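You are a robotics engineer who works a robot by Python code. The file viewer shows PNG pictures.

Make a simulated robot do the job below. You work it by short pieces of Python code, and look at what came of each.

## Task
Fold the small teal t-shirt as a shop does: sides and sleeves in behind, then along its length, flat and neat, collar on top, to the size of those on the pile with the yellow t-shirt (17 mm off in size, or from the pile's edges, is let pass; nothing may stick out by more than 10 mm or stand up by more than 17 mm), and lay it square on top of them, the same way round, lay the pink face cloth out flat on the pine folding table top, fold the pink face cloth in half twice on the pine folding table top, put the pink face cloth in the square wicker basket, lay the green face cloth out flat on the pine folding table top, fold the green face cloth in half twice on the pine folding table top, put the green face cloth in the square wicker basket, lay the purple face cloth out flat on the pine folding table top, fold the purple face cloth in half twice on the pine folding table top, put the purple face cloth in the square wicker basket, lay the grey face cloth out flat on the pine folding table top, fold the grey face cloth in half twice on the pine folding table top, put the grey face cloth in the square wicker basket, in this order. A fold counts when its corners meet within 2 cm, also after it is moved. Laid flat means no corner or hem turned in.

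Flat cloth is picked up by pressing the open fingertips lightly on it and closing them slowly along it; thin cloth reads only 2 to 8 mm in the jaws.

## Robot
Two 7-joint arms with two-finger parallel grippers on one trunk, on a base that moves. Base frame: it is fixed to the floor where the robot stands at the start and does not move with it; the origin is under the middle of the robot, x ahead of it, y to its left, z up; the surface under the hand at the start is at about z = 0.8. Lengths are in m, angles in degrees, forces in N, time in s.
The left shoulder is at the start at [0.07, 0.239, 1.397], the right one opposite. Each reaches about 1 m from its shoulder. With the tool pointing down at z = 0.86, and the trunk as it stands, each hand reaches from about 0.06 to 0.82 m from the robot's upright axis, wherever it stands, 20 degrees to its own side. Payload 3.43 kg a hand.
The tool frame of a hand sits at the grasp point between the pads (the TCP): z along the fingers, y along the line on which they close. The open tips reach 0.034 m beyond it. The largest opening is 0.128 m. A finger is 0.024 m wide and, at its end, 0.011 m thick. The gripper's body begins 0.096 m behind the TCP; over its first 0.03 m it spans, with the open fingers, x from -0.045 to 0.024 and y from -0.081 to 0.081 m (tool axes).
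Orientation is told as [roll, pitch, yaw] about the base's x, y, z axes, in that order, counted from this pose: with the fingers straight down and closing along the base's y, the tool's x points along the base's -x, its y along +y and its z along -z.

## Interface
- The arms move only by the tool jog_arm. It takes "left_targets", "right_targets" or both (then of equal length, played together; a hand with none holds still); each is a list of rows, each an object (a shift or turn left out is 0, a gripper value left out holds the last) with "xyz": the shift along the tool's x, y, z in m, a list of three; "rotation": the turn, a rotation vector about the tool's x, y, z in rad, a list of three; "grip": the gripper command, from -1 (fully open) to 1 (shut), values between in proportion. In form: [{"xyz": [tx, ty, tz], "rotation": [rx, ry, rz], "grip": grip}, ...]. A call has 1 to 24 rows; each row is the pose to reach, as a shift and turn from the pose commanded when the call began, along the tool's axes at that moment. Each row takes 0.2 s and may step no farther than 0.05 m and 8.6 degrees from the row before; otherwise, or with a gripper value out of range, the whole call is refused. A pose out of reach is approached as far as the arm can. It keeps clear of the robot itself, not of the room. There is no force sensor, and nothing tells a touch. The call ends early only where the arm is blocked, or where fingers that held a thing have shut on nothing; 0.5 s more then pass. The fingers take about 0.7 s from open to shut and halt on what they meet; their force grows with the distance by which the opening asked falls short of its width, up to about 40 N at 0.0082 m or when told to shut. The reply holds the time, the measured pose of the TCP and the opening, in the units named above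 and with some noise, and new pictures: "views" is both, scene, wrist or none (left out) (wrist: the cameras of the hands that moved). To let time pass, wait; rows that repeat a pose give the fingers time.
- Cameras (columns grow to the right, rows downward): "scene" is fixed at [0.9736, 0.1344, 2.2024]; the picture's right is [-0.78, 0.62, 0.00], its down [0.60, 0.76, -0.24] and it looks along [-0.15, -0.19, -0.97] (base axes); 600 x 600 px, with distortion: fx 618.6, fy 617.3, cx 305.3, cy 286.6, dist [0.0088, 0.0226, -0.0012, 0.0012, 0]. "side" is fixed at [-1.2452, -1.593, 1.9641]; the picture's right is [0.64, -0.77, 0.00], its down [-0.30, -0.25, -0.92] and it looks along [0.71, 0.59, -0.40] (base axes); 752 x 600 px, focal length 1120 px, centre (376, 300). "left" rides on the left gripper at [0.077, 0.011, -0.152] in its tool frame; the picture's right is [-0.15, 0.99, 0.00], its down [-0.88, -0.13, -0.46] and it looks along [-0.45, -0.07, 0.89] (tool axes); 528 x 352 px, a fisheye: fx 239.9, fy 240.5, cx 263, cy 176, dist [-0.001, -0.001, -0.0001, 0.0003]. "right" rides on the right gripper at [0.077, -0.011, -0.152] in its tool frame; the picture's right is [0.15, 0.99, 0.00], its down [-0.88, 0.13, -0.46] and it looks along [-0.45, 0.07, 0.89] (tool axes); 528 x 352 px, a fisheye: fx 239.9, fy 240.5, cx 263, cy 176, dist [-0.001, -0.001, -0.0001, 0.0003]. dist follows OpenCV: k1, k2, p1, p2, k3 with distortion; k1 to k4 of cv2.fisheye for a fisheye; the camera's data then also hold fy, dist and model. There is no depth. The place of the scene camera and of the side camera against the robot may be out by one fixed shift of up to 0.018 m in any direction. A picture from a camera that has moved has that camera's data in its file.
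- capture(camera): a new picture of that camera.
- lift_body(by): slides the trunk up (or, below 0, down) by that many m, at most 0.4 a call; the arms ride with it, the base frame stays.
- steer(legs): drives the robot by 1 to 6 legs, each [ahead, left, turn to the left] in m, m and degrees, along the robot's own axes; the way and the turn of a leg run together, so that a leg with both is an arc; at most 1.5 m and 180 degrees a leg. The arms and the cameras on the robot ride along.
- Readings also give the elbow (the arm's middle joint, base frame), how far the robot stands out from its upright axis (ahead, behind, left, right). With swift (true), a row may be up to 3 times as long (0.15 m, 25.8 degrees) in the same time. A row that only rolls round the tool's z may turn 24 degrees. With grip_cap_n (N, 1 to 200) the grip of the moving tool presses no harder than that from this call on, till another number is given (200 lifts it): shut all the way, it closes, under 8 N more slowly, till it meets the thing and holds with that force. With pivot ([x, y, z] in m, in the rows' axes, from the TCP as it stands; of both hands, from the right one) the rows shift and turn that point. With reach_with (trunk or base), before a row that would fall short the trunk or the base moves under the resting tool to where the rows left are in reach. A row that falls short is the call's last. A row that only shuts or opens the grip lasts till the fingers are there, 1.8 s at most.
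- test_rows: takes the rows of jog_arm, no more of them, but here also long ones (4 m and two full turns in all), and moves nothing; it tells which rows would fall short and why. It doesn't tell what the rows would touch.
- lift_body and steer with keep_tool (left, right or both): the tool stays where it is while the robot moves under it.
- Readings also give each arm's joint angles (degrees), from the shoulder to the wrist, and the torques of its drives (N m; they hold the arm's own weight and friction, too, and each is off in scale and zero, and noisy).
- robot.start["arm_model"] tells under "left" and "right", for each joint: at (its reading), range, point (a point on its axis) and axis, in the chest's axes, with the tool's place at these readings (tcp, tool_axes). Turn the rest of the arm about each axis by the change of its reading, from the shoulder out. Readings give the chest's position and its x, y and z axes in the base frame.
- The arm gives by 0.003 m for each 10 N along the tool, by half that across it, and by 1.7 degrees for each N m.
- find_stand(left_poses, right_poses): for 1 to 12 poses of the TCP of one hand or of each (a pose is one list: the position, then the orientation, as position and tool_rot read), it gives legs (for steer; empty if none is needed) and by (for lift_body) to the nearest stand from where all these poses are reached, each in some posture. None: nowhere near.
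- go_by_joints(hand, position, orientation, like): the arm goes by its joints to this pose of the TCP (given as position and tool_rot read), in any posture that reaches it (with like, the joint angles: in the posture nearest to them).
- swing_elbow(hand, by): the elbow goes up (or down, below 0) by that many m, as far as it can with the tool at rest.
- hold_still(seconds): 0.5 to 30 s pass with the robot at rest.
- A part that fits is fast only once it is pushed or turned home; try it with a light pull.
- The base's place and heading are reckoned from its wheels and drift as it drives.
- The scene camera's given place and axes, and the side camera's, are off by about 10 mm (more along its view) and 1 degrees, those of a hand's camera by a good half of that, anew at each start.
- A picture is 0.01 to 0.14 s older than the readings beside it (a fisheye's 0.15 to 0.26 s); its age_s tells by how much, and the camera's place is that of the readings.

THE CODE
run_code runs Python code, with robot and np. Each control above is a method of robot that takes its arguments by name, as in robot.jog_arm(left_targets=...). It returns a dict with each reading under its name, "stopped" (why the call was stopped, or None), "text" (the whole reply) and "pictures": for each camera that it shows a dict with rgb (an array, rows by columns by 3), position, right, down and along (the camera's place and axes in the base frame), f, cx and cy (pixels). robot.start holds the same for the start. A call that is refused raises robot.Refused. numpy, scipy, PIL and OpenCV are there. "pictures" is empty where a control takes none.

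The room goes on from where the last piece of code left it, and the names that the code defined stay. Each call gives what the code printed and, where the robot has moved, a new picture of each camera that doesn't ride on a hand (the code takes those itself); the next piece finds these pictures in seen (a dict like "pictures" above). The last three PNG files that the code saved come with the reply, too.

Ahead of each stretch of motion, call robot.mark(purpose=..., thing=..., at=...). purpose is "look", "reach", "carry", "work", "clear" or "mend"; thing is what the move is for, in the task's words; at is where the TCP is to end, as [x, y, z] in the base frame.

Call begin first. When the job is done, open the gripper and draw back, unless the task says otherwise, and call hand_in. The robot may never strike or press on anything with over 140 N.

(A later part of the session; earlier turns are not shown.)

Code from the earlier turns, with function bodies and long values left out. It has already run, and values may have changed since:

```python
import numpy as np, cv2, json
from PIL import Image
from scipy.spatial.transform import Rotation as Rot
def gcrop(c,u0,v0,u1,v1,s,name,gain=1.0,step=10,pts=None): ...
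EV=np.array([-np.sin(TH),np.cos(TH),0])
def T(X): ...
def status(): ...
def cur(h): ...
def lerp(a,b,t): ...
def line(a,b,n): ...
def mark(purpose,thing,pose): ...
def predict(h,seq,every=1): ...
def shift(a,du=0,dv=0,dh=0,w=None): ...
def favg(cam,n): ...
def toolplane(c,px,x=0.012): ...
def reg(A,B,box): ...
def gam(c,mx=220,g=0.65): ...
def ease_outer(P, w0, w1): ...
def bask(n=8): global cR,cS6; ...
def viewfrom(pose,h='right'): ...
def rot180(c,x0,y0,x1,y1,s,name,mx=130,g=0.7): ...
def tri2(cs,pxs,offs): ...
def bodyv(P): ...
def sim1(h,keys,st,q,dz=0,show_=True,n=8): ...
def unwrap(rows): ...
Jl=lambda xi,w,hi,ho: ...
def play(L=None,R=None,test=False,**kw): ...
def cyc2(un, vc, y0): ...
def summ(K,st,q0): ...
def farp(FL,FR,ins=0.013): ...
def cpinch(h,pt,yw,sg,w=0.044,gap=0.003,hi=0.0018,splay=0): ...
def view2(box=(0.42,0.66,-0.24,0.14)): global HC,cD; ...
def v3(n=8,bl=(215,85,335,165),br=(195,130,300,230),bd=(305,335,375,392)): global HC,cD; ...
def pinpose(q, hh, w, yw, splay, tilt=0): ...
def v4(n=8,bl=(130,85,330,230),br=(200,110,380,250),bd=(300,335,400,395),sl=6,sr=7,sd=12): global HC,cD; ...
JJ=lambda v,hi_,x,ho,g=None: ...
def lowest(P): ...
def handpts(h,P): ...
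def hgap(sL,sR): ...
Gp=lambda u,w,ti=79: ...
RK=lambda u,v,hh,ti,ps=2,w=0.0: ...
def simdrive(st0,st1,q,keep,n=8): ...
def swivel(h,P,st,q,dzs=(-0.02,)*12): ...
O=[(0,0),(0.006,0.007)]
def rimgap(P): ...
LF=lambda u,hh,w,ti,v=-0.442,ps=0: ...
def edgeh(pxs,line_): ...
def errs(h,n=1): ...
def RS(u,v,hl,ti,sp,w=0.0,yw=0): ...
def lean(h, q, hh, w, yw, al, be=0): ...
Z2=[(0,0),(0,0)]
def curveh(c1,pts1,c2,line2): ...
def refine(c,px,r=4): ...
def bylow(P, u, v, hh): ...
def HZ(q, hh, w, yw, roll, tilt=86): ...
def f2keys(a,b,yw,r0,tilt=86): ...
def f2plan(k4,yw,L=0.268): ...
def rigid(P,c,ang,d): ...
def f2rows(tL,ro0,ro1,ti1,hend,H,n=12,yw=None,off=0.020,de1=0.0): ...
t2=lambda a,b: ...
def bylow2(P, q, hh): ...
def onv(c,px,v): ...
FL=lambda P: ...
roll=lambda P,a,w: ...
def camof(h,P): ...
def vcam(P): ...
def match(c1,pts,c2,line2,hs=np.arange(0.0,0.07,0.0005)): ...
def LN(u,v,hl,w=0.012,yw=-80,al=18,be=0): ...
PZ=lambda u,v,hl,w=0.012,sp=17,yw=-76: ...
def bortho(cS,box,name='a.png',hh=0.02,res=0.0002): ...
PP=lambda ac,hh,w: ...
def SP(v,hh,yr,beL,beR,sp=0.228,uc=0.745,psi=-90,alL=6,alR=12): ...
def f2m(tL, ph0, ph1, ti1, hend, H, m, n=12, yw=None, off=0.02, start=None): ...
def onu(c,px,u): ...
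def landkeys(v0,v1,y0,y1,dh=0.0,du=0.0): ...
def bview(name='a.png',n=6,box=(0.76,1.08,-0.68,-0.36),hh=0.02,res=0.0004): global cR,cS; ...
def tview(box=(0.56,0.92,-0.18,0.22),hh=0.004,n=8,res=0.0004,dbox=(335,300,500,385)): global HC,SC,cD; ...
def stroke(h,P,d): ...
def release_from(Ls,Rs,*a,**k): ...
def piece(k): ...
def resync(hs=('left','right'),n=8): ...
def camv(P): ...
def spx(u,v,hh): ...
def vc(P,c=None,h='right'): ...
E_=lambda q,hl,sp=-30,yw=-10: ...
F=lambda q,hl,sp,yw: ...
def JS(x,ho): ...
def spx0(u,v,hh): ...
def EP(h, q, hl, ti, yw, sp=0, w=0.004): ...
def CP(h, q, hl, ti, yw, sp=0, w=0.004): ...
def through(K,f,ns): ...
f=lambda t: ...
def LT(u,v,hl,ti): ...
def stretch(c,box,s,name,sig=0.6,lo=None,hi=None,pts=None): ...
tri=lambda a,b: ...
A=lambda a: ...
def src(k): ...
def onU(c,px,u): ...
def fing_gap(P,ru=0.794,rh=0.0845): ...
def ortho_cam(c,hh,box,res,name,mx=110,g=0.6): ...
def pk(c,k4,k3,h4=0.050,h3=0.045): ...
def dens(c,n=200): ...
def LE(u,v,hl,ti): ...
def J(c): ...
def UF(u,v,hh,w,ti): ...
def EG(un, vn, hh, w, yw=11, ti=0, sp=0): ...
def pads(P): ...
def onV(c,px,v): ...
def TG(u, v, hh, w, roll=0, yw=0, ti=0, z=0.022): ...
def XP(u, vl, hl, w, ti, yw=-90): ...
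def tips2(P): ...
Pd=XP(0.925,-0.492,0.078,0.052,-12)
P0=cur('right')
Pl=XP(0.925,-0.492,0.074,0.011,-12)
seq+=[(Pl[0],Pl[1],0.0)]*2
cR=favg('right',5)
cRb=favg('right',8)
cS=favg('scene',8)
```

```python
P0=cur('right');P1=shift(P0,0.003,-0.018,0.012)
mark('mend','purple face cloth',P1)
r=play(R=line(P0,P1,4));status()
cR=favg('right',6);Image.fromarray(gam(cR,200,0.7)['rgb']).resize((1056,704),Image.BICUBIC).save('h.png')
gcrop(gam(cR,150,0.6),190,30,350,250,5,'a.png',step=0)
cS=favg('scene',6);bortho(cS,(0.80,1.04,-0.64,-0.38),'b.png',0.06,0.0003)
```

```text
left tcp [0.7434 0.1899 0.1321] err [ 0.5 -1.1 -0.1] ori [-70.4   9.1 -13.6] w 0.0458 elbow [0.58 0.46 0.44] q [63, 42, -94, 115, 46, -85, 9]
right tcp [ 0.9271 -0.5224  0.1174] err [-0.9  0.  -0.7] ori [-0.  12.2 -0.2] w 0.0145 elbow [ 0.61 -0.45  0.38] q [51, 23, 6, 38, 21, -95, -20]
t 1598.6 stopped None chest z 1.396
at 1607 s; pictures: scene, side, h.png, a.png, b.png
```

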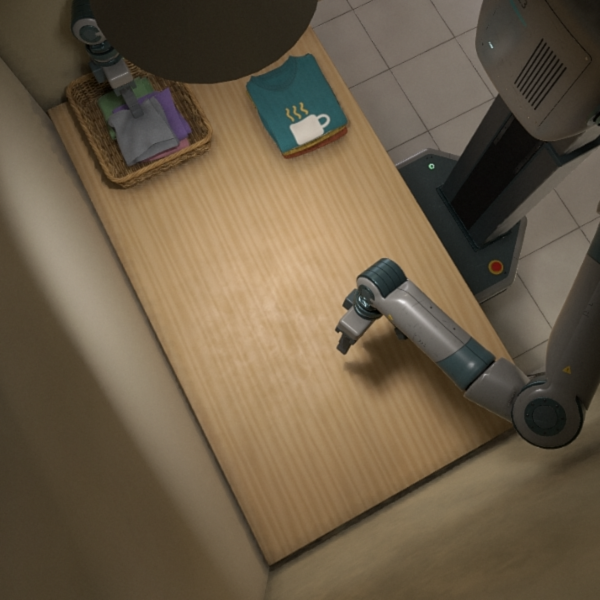

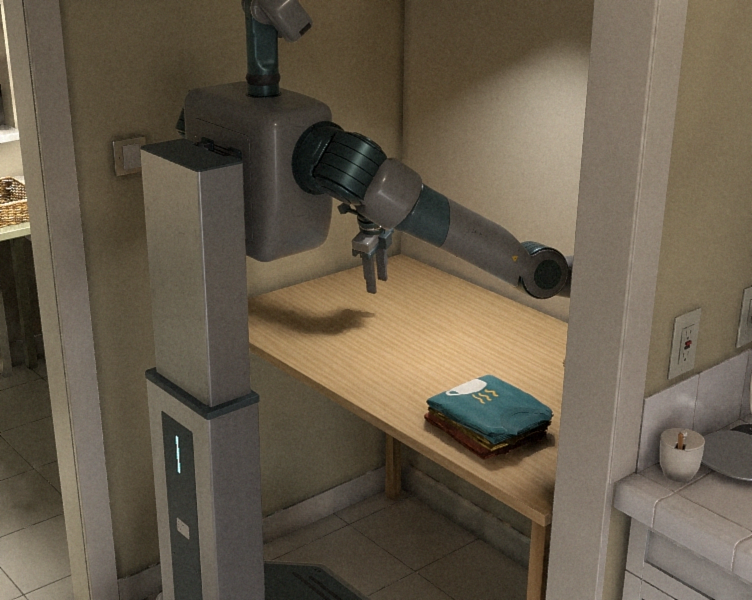

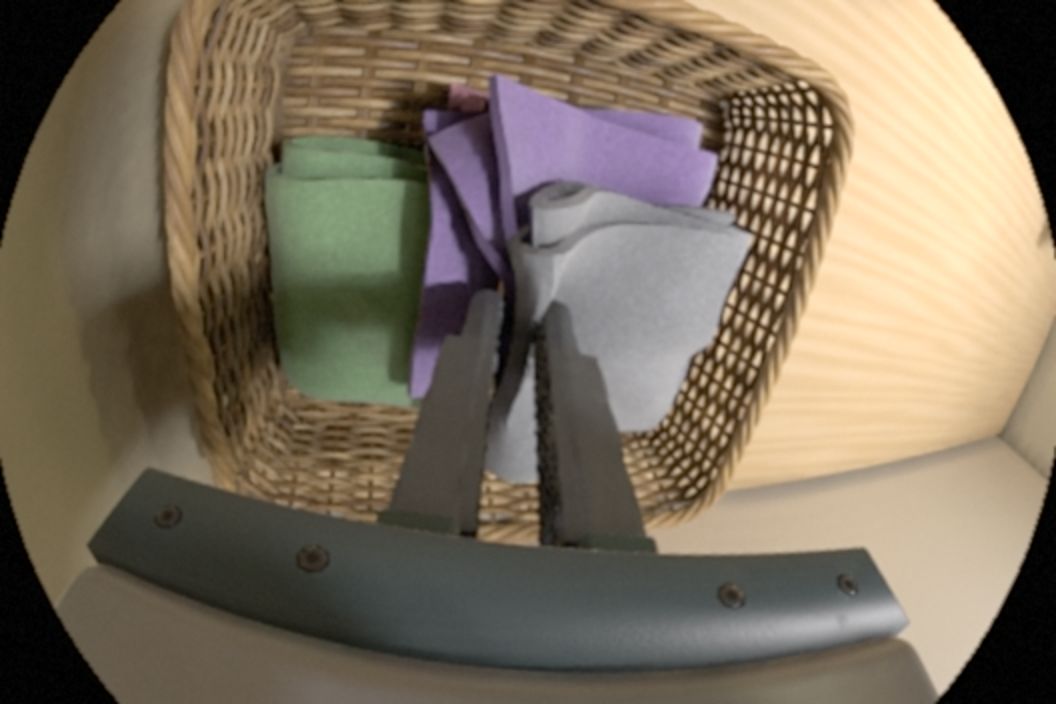

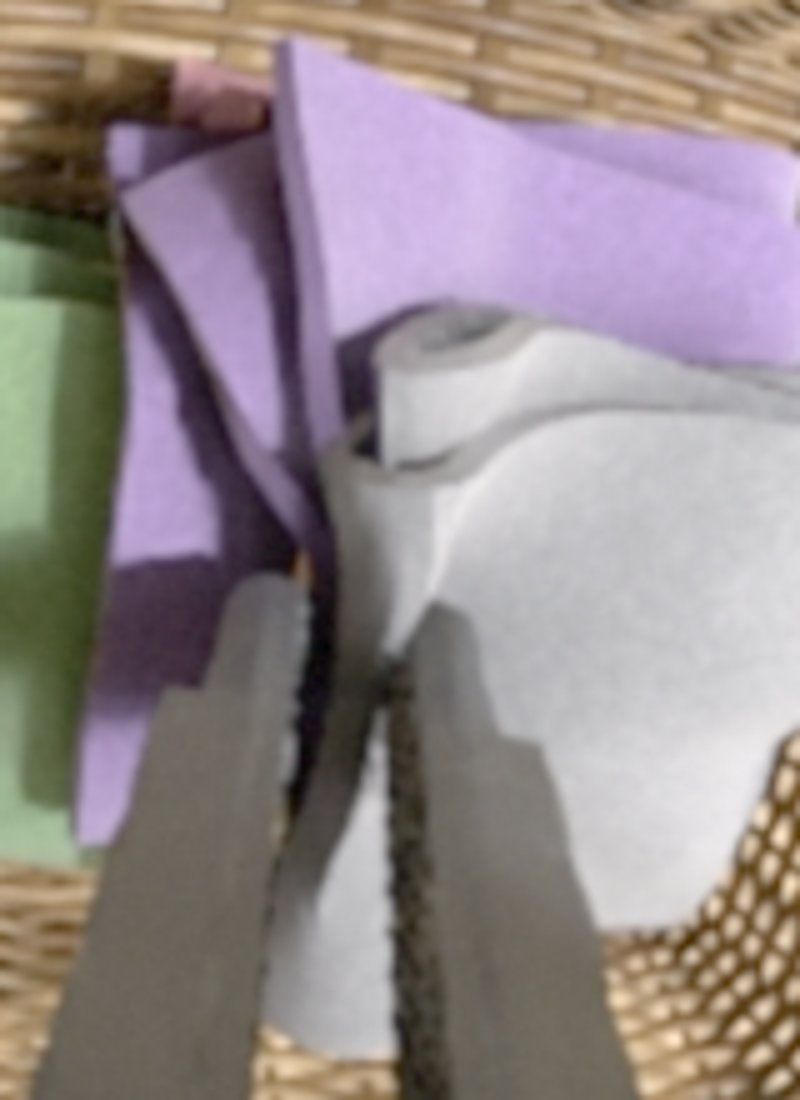

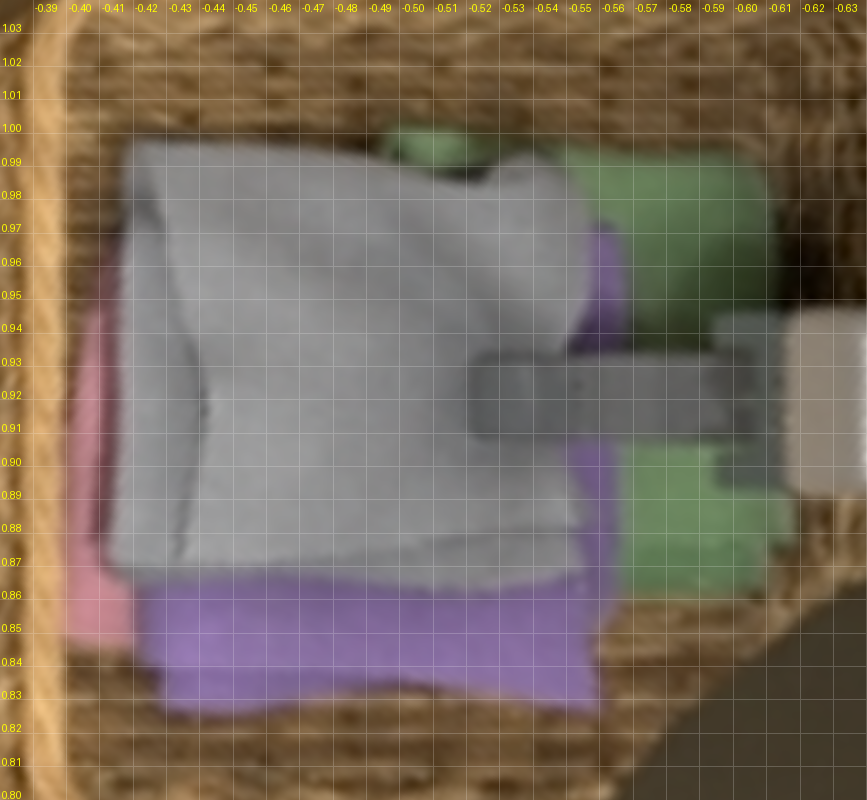

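```python
cRc=favg('right',10);cSc=favg('scene',10)
ortho_cam(cRb,0.03,(0.81,0.90,-0.63,-0.49),0.00015,'a.png',140,0.6)
ortho_cam(cRc,0.03,(0.81,0.90,-0.63,-0.49),0.00015,'b.png',140,0.6)
gcrop(gam(cRc,140,0.6),195,25,285,105,11,'c.png',step=10)
print(T(cRb['position']).round(4),T(cRc['position']).round(4),T(cSc['position']).round(3),O,Z2)
```

```text
[ 0.8485 -0.5436  0.2421] [ 0.8511 -0.5609  0.2526] [0.934 0.306 1.409] [(0, 0), (0.006, 0.007)] [(0, 0), (0, 0)]
at 1621 s; pictures: a.png, b.png, c.png
```

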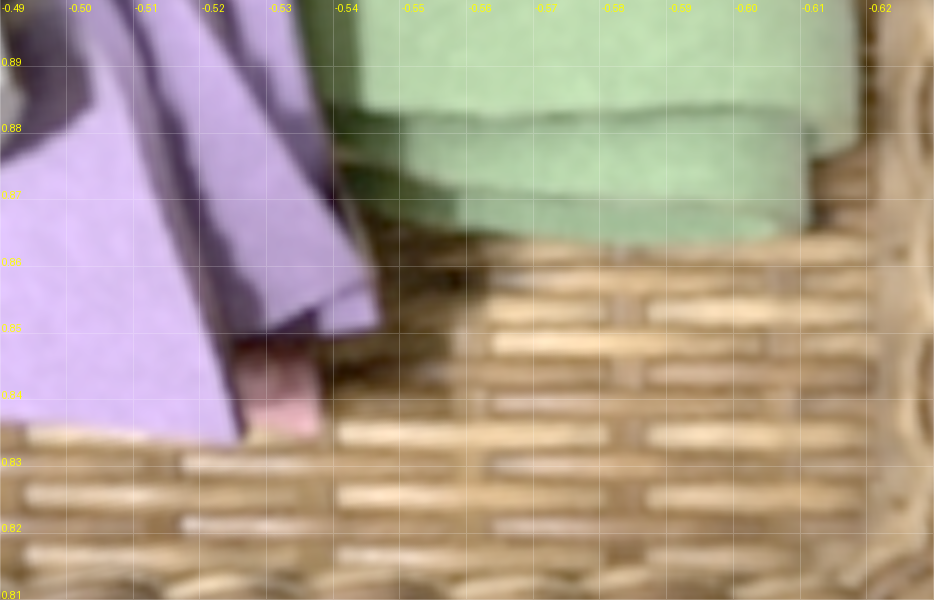

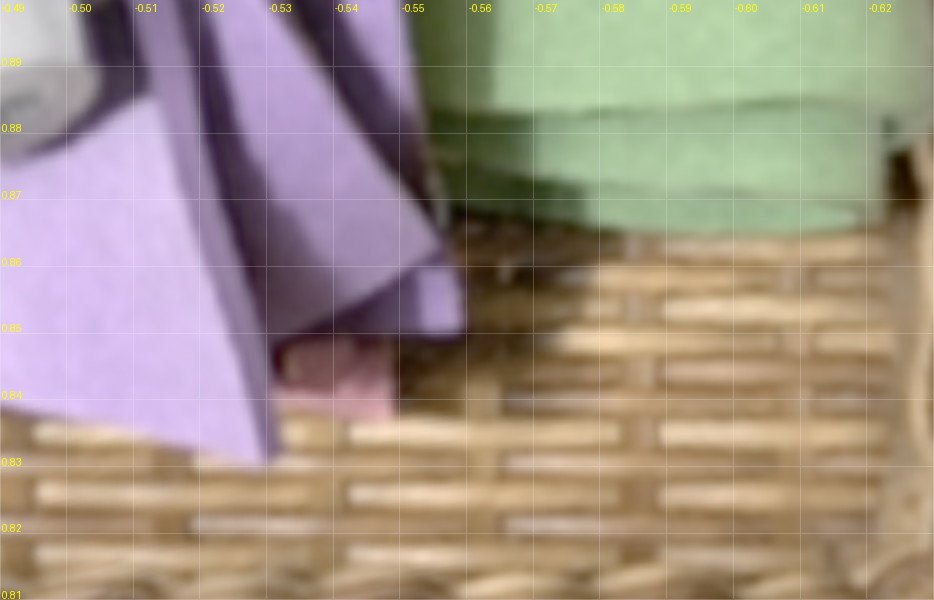

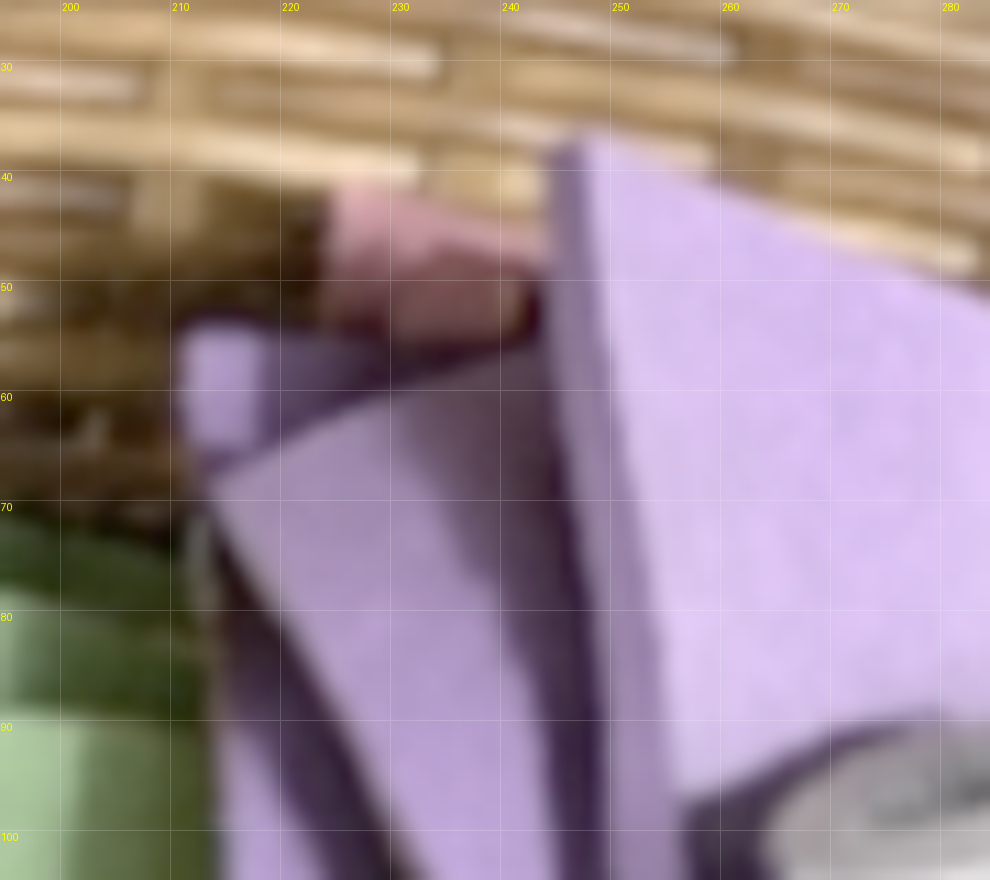

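```python
P0=cur('right');P1=shift(P0,0.014,-0.001,0.002)
mark('mend','purple face cloth',P1)
r=play(R=line(P0,P1,4));status()
cRd=favg('right',8);Image.fromarray(gam(cRd,200,0.7)['rgb']).resize((1056,704),Image.BICUBIC).save('h.png')
ortho_cam(cRd,0.03,(0.81,0.90,-0.63,-0.49),0.00015,'a.png',140,0.6)
cSd=favg('scene',8);bortho(cSd,(0.80,1.04,-0.64,-0.38),'b.png',0.06,0.0003)
```

```text
left tcp [0.7434 0.19   0.132 ] err [ 0.6 -1.  -0.2] ori [-70.4   9.1 -13.6] w 0.0458 elbow [0.57 0.46 0.44] q [63, 42, -94, 115, 46, -85, 9]
right tcp [ 0.9427 -0.5242  0.1201] err [ 0.7 -0.7 -0. ] ori [ 0.2 12.1  0. ] w 0.0145 elbow [ 0.63 -0.45  0.41] q [57, 23, 4, 27, 20, -90, -22]
t 1623.3 stopped None chest z 1.396
at 1634 s; pictures: scene, side, h.png, a.png, b.png
```

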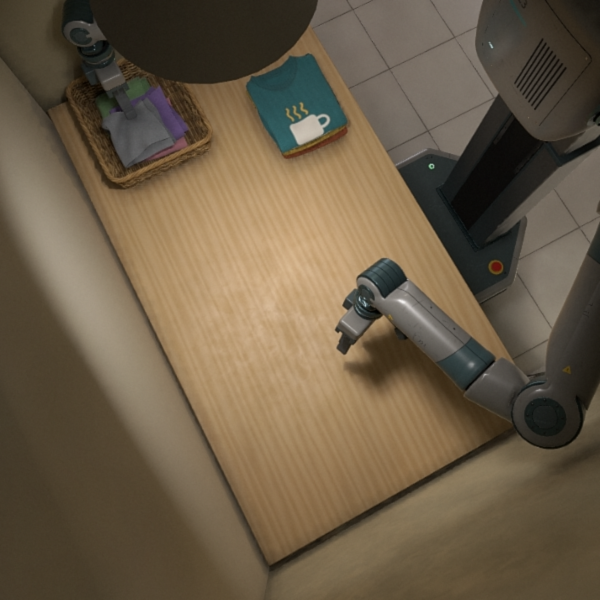

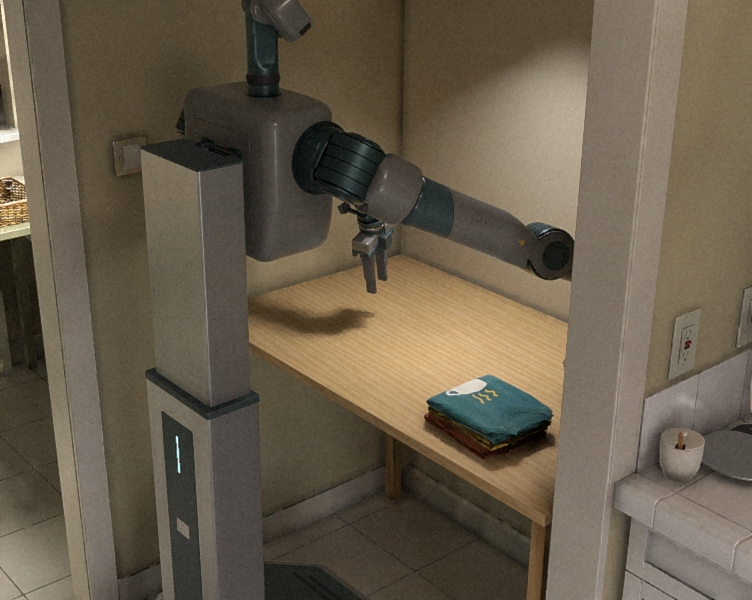

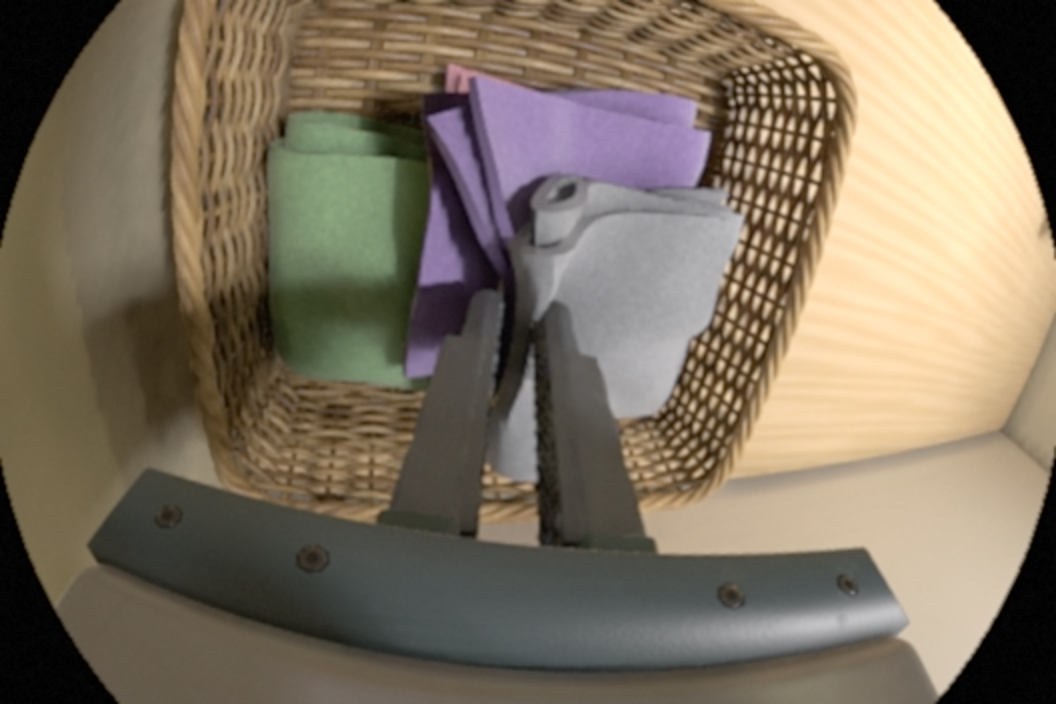

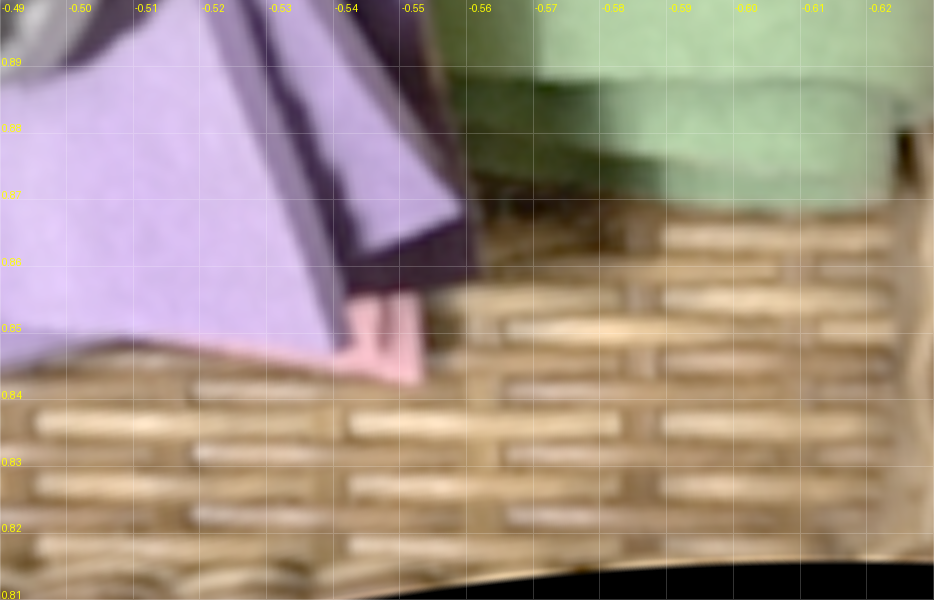

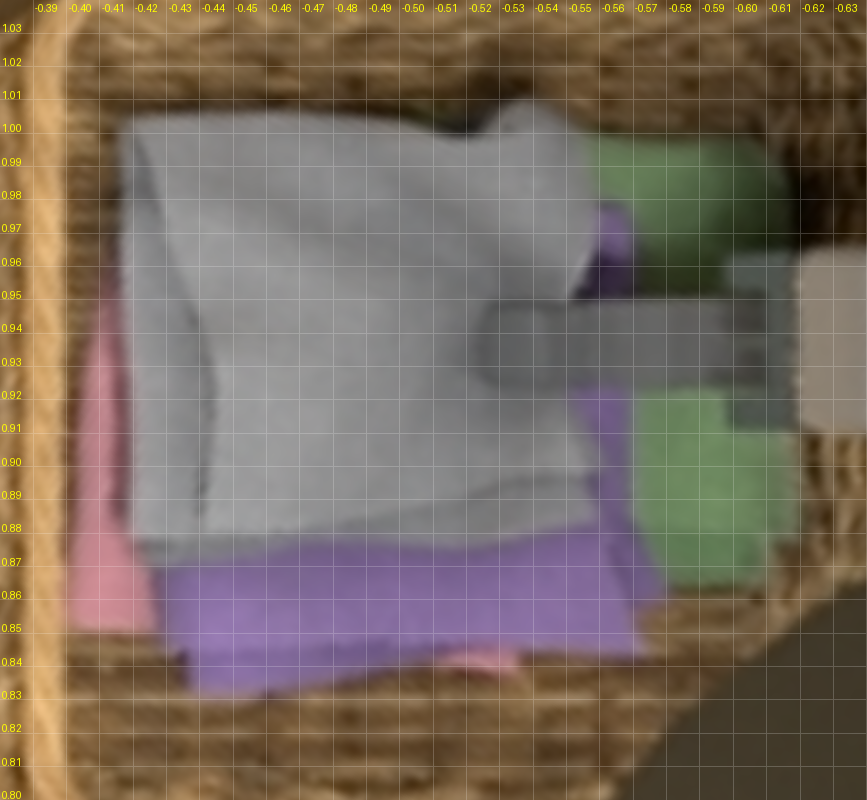

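```python
P0=cur('right');P1=shift(P0,0.001,0.002,0.012);P2=shift(P1,0.009,0.0,0.002)
seq=line(P0,P1,2)+line(P1,P2,3)
play(R=seq,test=True);predict('right',seq)
```

```text
test 5 rows: every row is in reach
right elbow v range -0.44 -0.44 h min 0.41 end [ 0.64 -0.44  0.44] q [61, 23, 3, 20, 19, -88, -23] res 0.0017
at 1638 s; pictures: scene, side
```

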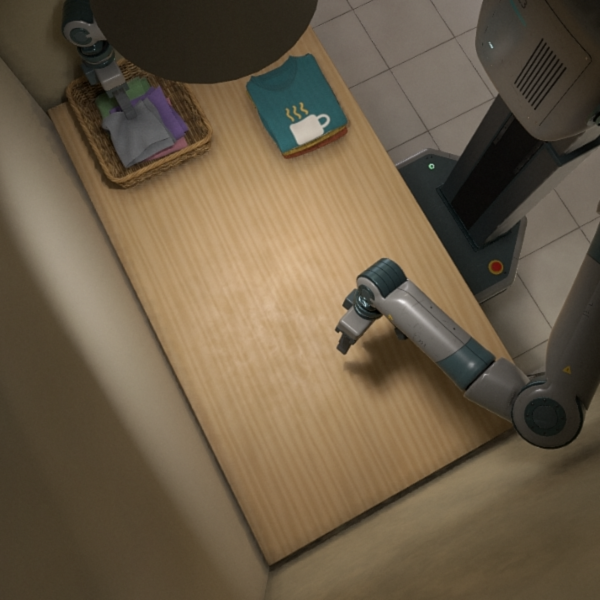

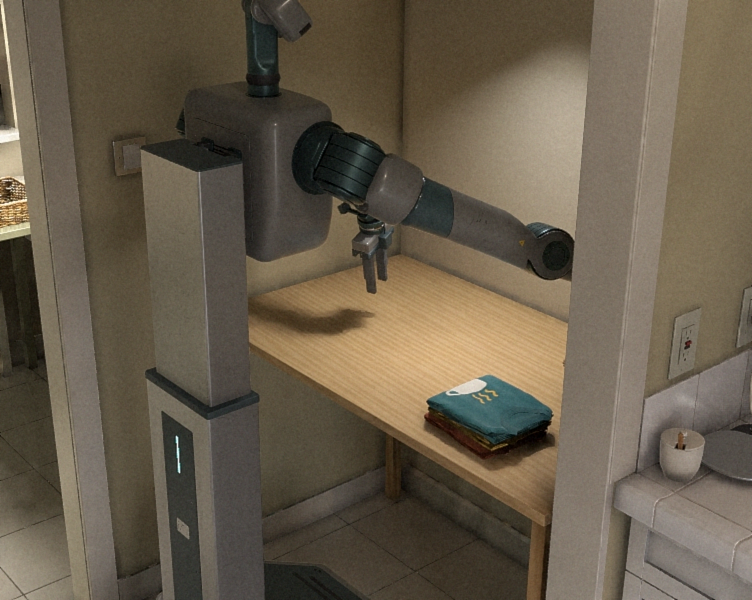

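```python
def leanu(P,deg):
    # wrist toward the robot by deg, about the tips
    tp=P[0]+P[1]@np.array([0,0,0.034]);Q=Rot.from_rotvec(np.radians(deg)*(-np.array([EV[0],EV[1],0.]))).as_matrix()
    R=Q@P[1];return (tp-R@np.array([0,0,0.034]),R,P[2])
P1=leanu(shift(P0,0.001,0.002,0.012),2);P2=leanu(shift(P0,0.010,0.002,0.014),4)
print(T(P2[0]),tips2(P2))
seq=line(P0,P1,2)+line(P1,P2,3)
E=predict('right',seq)
if T(P2[0])[0]<tips2(P2)[0][0]:
    r=play(R=seq);status()
    cRe=favg('right',8);Image.fromarray(gam(cRe,200,0.7)['rgb']).resize((1056,704),Image.BICUBIC).save('h.png')
    ortho_cam(cRe,0.03,(0.81,0.90,-0.63,-0.49),0.00015,'a.png',140,0.6)
    cSe=favg('scene',8);bortho(cSe,(0.80,1.04,-0.64,-0.38),'b.png',0.06,0.0003);print(T(cRe['position']))
```

```text
[ 0.94968011 -0.52144881  0.13403249] [[0.952, -0.5144, 0.1009], [0.952, -0.5144, 0.1009]]
right elbow v range -0.45 -0.45 h min 0.39 end [ 0.62 -0.45  0.39] q [54, 23, 5, 34, 21, -91, -21] res 0.0001
left tcp [0.7434 0.1899 0.1321] err [ 0.5 -1.1 -0.1] ori [-70.4   9.1 -13.6] w 0.0458 elbow [0.58 0.46 0.44] q [63, 42, -94, 115, 46, -85, 9]
right tcp [ 0.9498 -0.5214  0.1345] err [0.1 0.1 0.5] ori [ 0.3 11.9 -3.6] w 0.0142 elbow [ 0.62 -0.45  0.39] q [53, 23, 6, 37, 22, -93, -21]
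t 1643.0 stopped None chest z 1.396
[ 0.86573714 -0.55967288  0.26473253]
at 1654 s; pictures: scene, side, h.png, a.png, b.png
```

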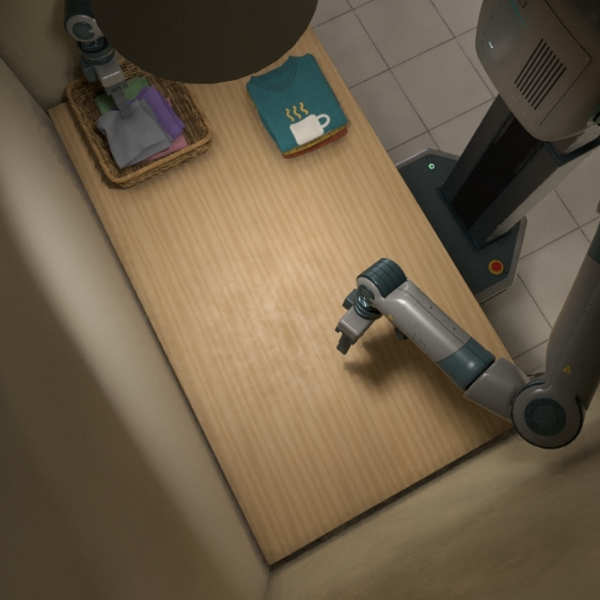

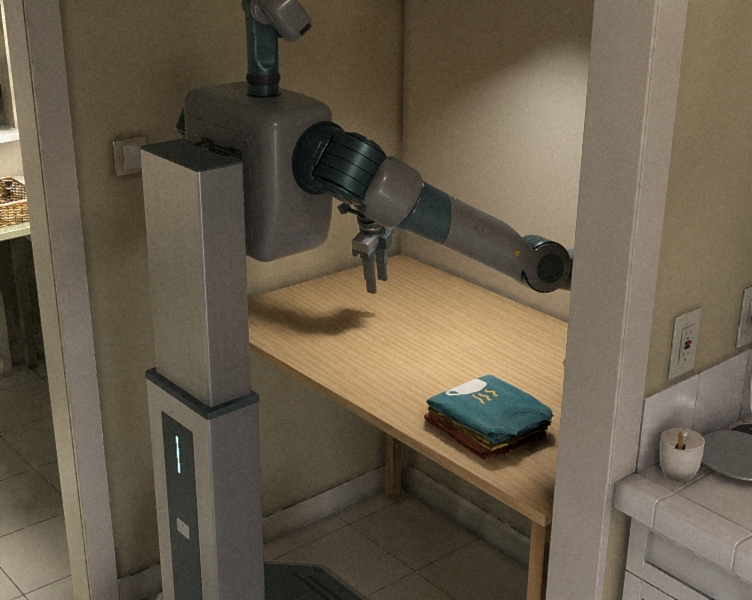

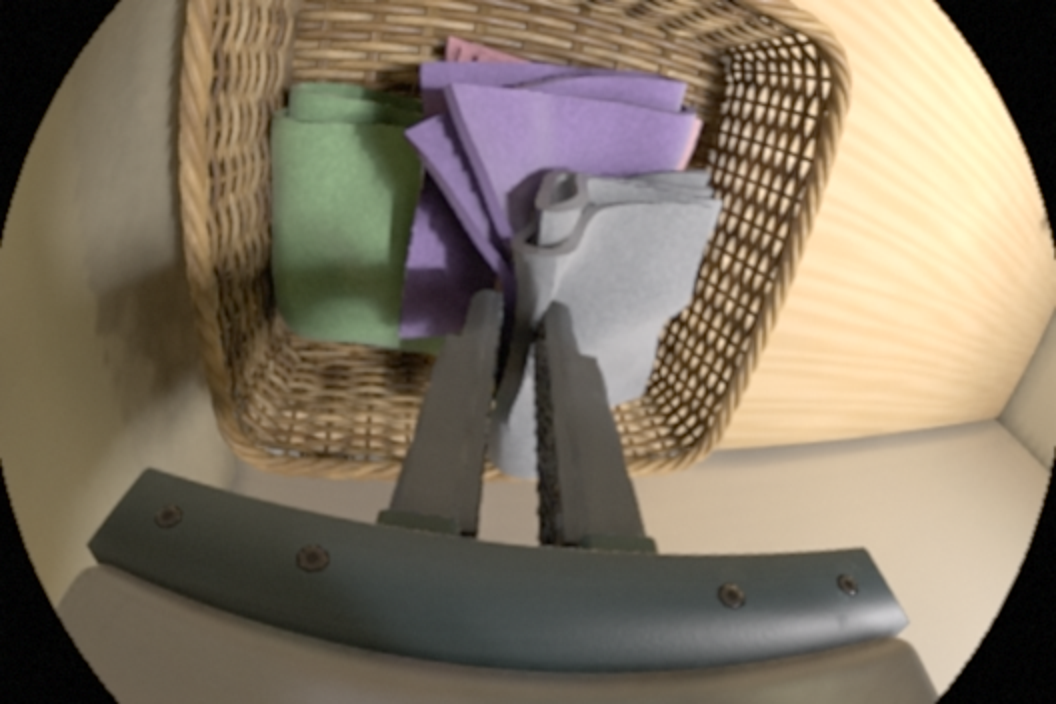

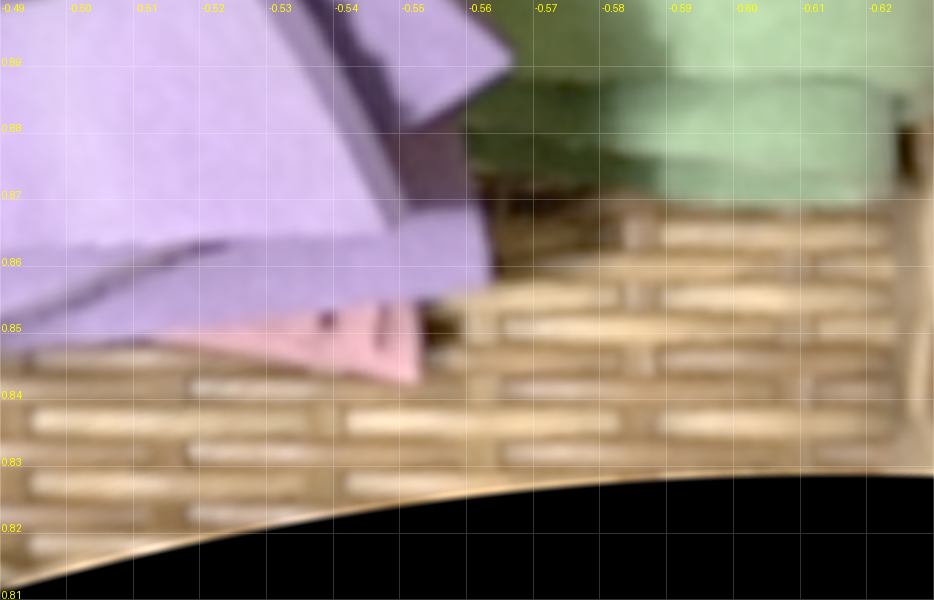

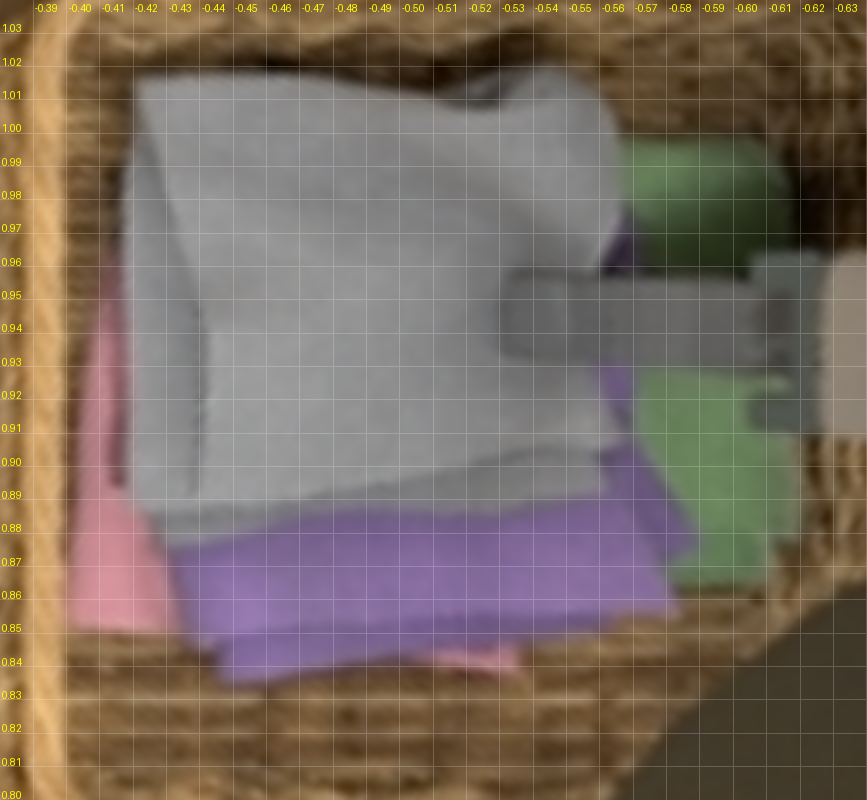

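```python
def XL(u,vl,hl,w,ti,ln=4):
    P=XP(u,vl,hl,w,ti);P=leanu(P,ln);c=tips2(P)[0];return shift(P,u-c[0],vl-c[1],hl-c[2])
print(tips2((P2[0],P2[1],0.0142)))
Pa=XL(0.949,-0.5085,0.084,0.0142,-12);Pa=(Pa[0],Pa[1],0.0)
seq=line(cur('right'),Pa,3)+[XL(0.949,-0.5085,0.084,w,-12) for w in(0.02,0.027,0.034,0.041,0.048,0.054)]
for P in seq: print(tips2(P))
predict('right',seq)
mark('mend','purple face cloth',seq[-1])
r=play(R=seq);status()
cRf=favg('right',8);Image.fromarray(gam(cRf,200,0.7)['rgb']).resize((1056,704),Image.BICUBIC).save('h.png')
ortho_cam(cRf,0.04,(0.83,0.92,-0.63,-0.49),0.00015,'a.png',140,0.6)
cSf=favg('scene',8);bortho(cSf,(0.80,1.04,-0.64,-0.38),'b.png',0.06,0.0003);print(T(cRf['position']))
```

```text
[[0.9519, -0.5074, 0.1023], [0.9521, -0.5213, 0.0994]]
[[0.951, -0.5147, 0.0947], [0.951, -0.5147, 0.0947]]
[[0.9501, -0.5151, 0.0886], [0.9501, -0.5151, 0.0886]]
[[0.9491, -0.5154, 0.0825], [0.9491, -0.5154, 0.0825]]
[[0.949, -0.5085, 0.084], [0.9492, -0.5281, 0.0798]]
[[0.949, -0.5085, 0.084], [0.9494, -0.5349, 0.0784]]
[[0.949, -0.5085, 0.084], [0.9494, -0.5418, 0.0769]]
[[0.949, -0.5085, 0.084], [0.9496, -0.5486, 0.0755]]
[[0.949, -0.5085, 0.084], [0.9496, -0.5555, 0.074]]
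[[0.949, -0.5085, 0.084], [0.9498, -0.5613, 0.0728]]
right elbow v range -0.45 -0.45 h min 0.39 end [ 0.63 -0.45  0.42] q [58, 24, 5, 21, 21, -83, -26] res 0.0002
left tcp [0.7434 0.1899 0.132 ] err [ 0.5 -1.1 -0.2] ori [-70.4   9.1 -13.6] w 0.0458 elbow [0.57 0.46 0.44] q [63, 42, -94, 115, 46, -85, 9]
right tcp [ 0.9478 -0.5422  0.111 ] err [ 0.7 -0.3 -0.6] ori [-0.  12.  -3.7] w 0.0536 elbow [ 0.63 -0.46  0.41] q [56, 24, 5, 25, 21, -86, -25]
t 1657.3 stopped None chest z 1.396
[ 0.86356252 -0.58046925  0.24144316]
at 1657 s; pictures: scene, side, h.png, a.png, b.png
```

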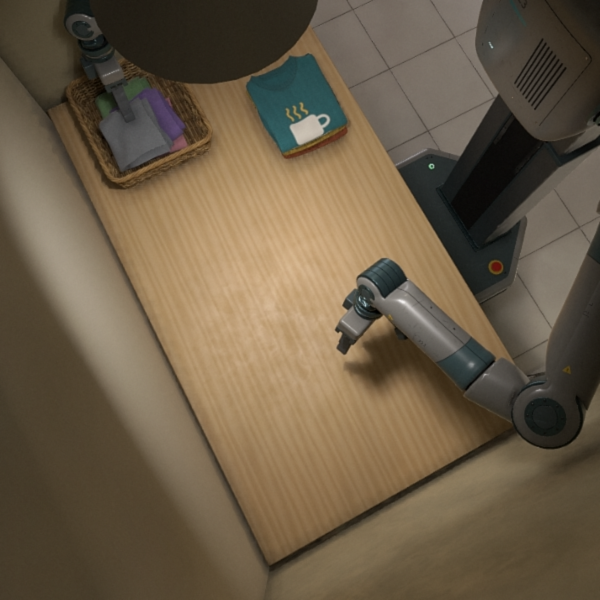

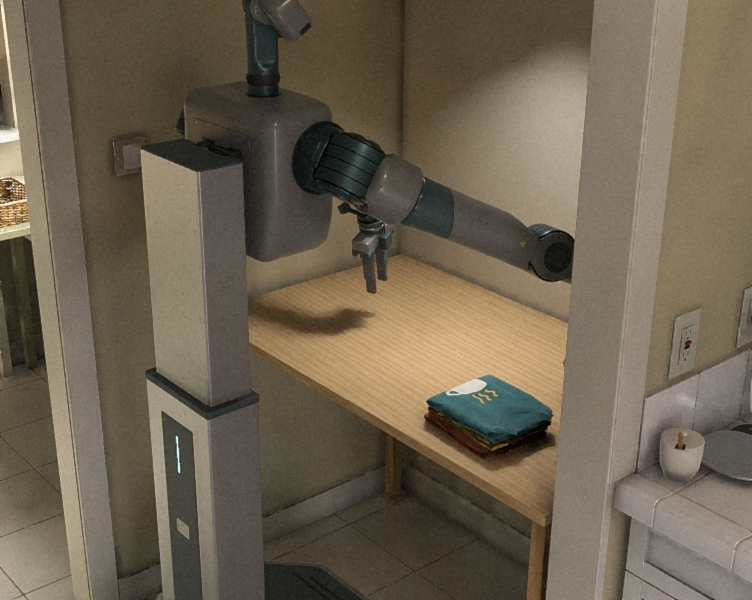

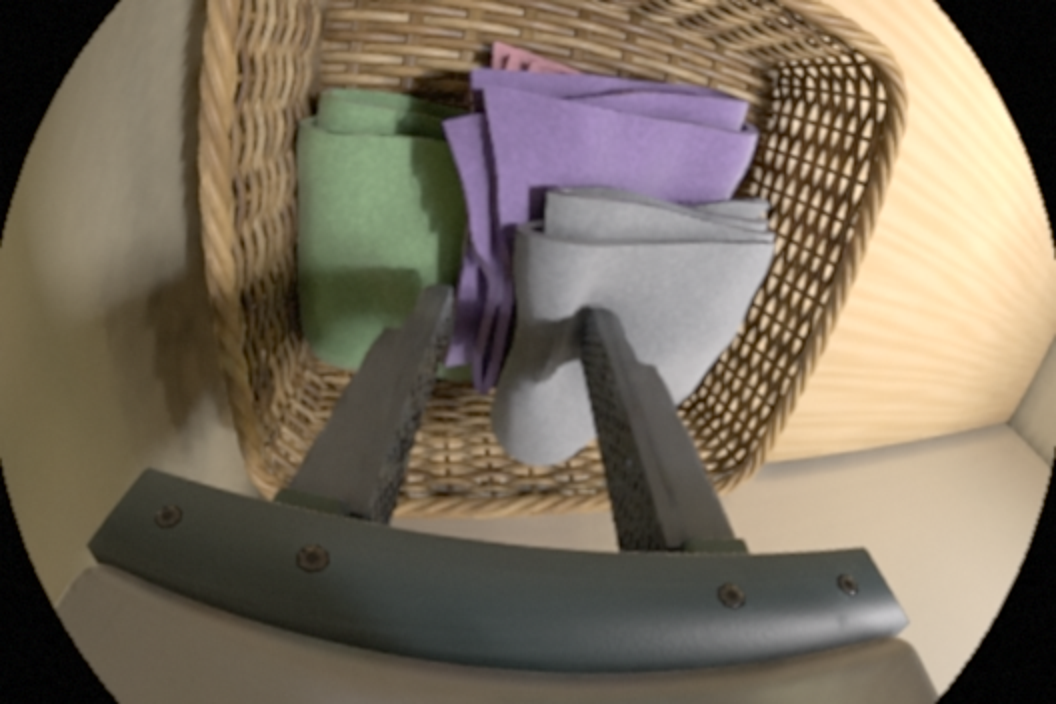

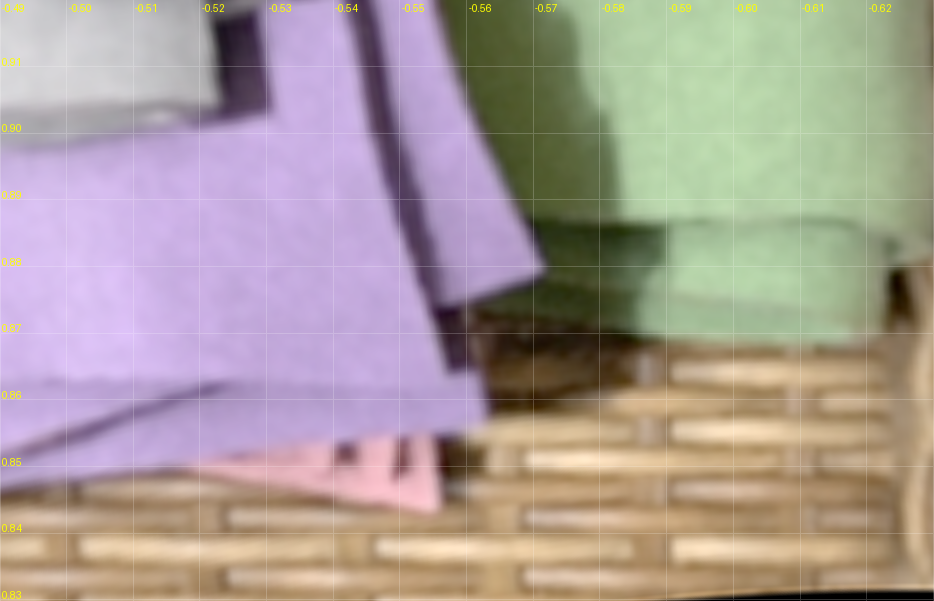

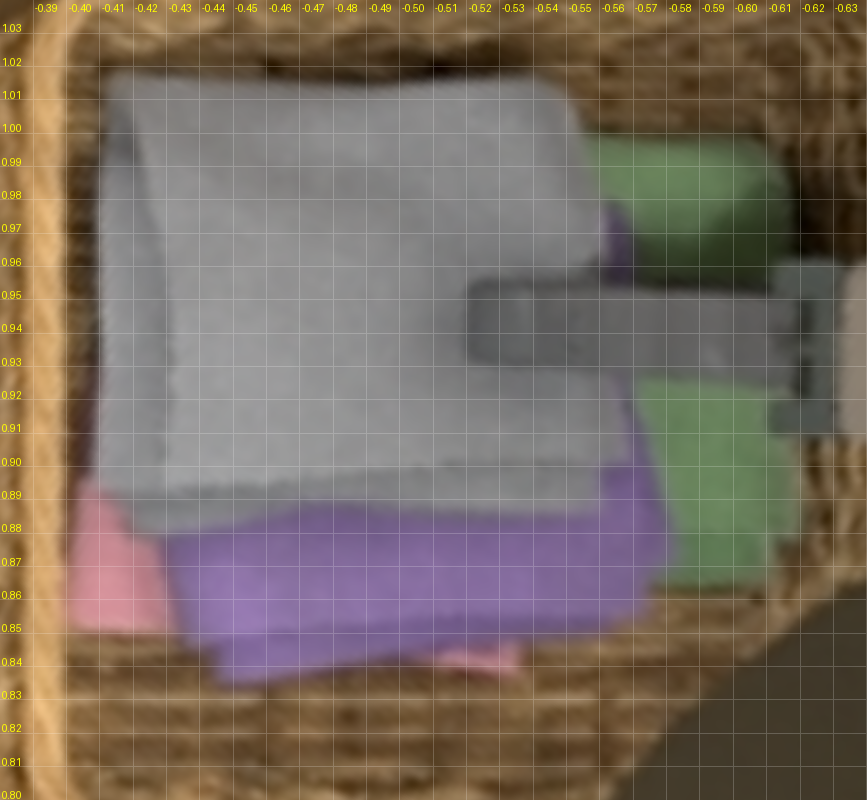

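```python
cRf=favg('right',12)
gcrop(gam(cRf,130,0.55),195,15,305,215,6,'a.png',step=0)
ortho_cam(cRf,0.06,(0.83,1.02,-0.62,-0.49),0.00017,'b.png',130,0.55)
```

```text
at 1657 s; pictures: a.png, b.png
```

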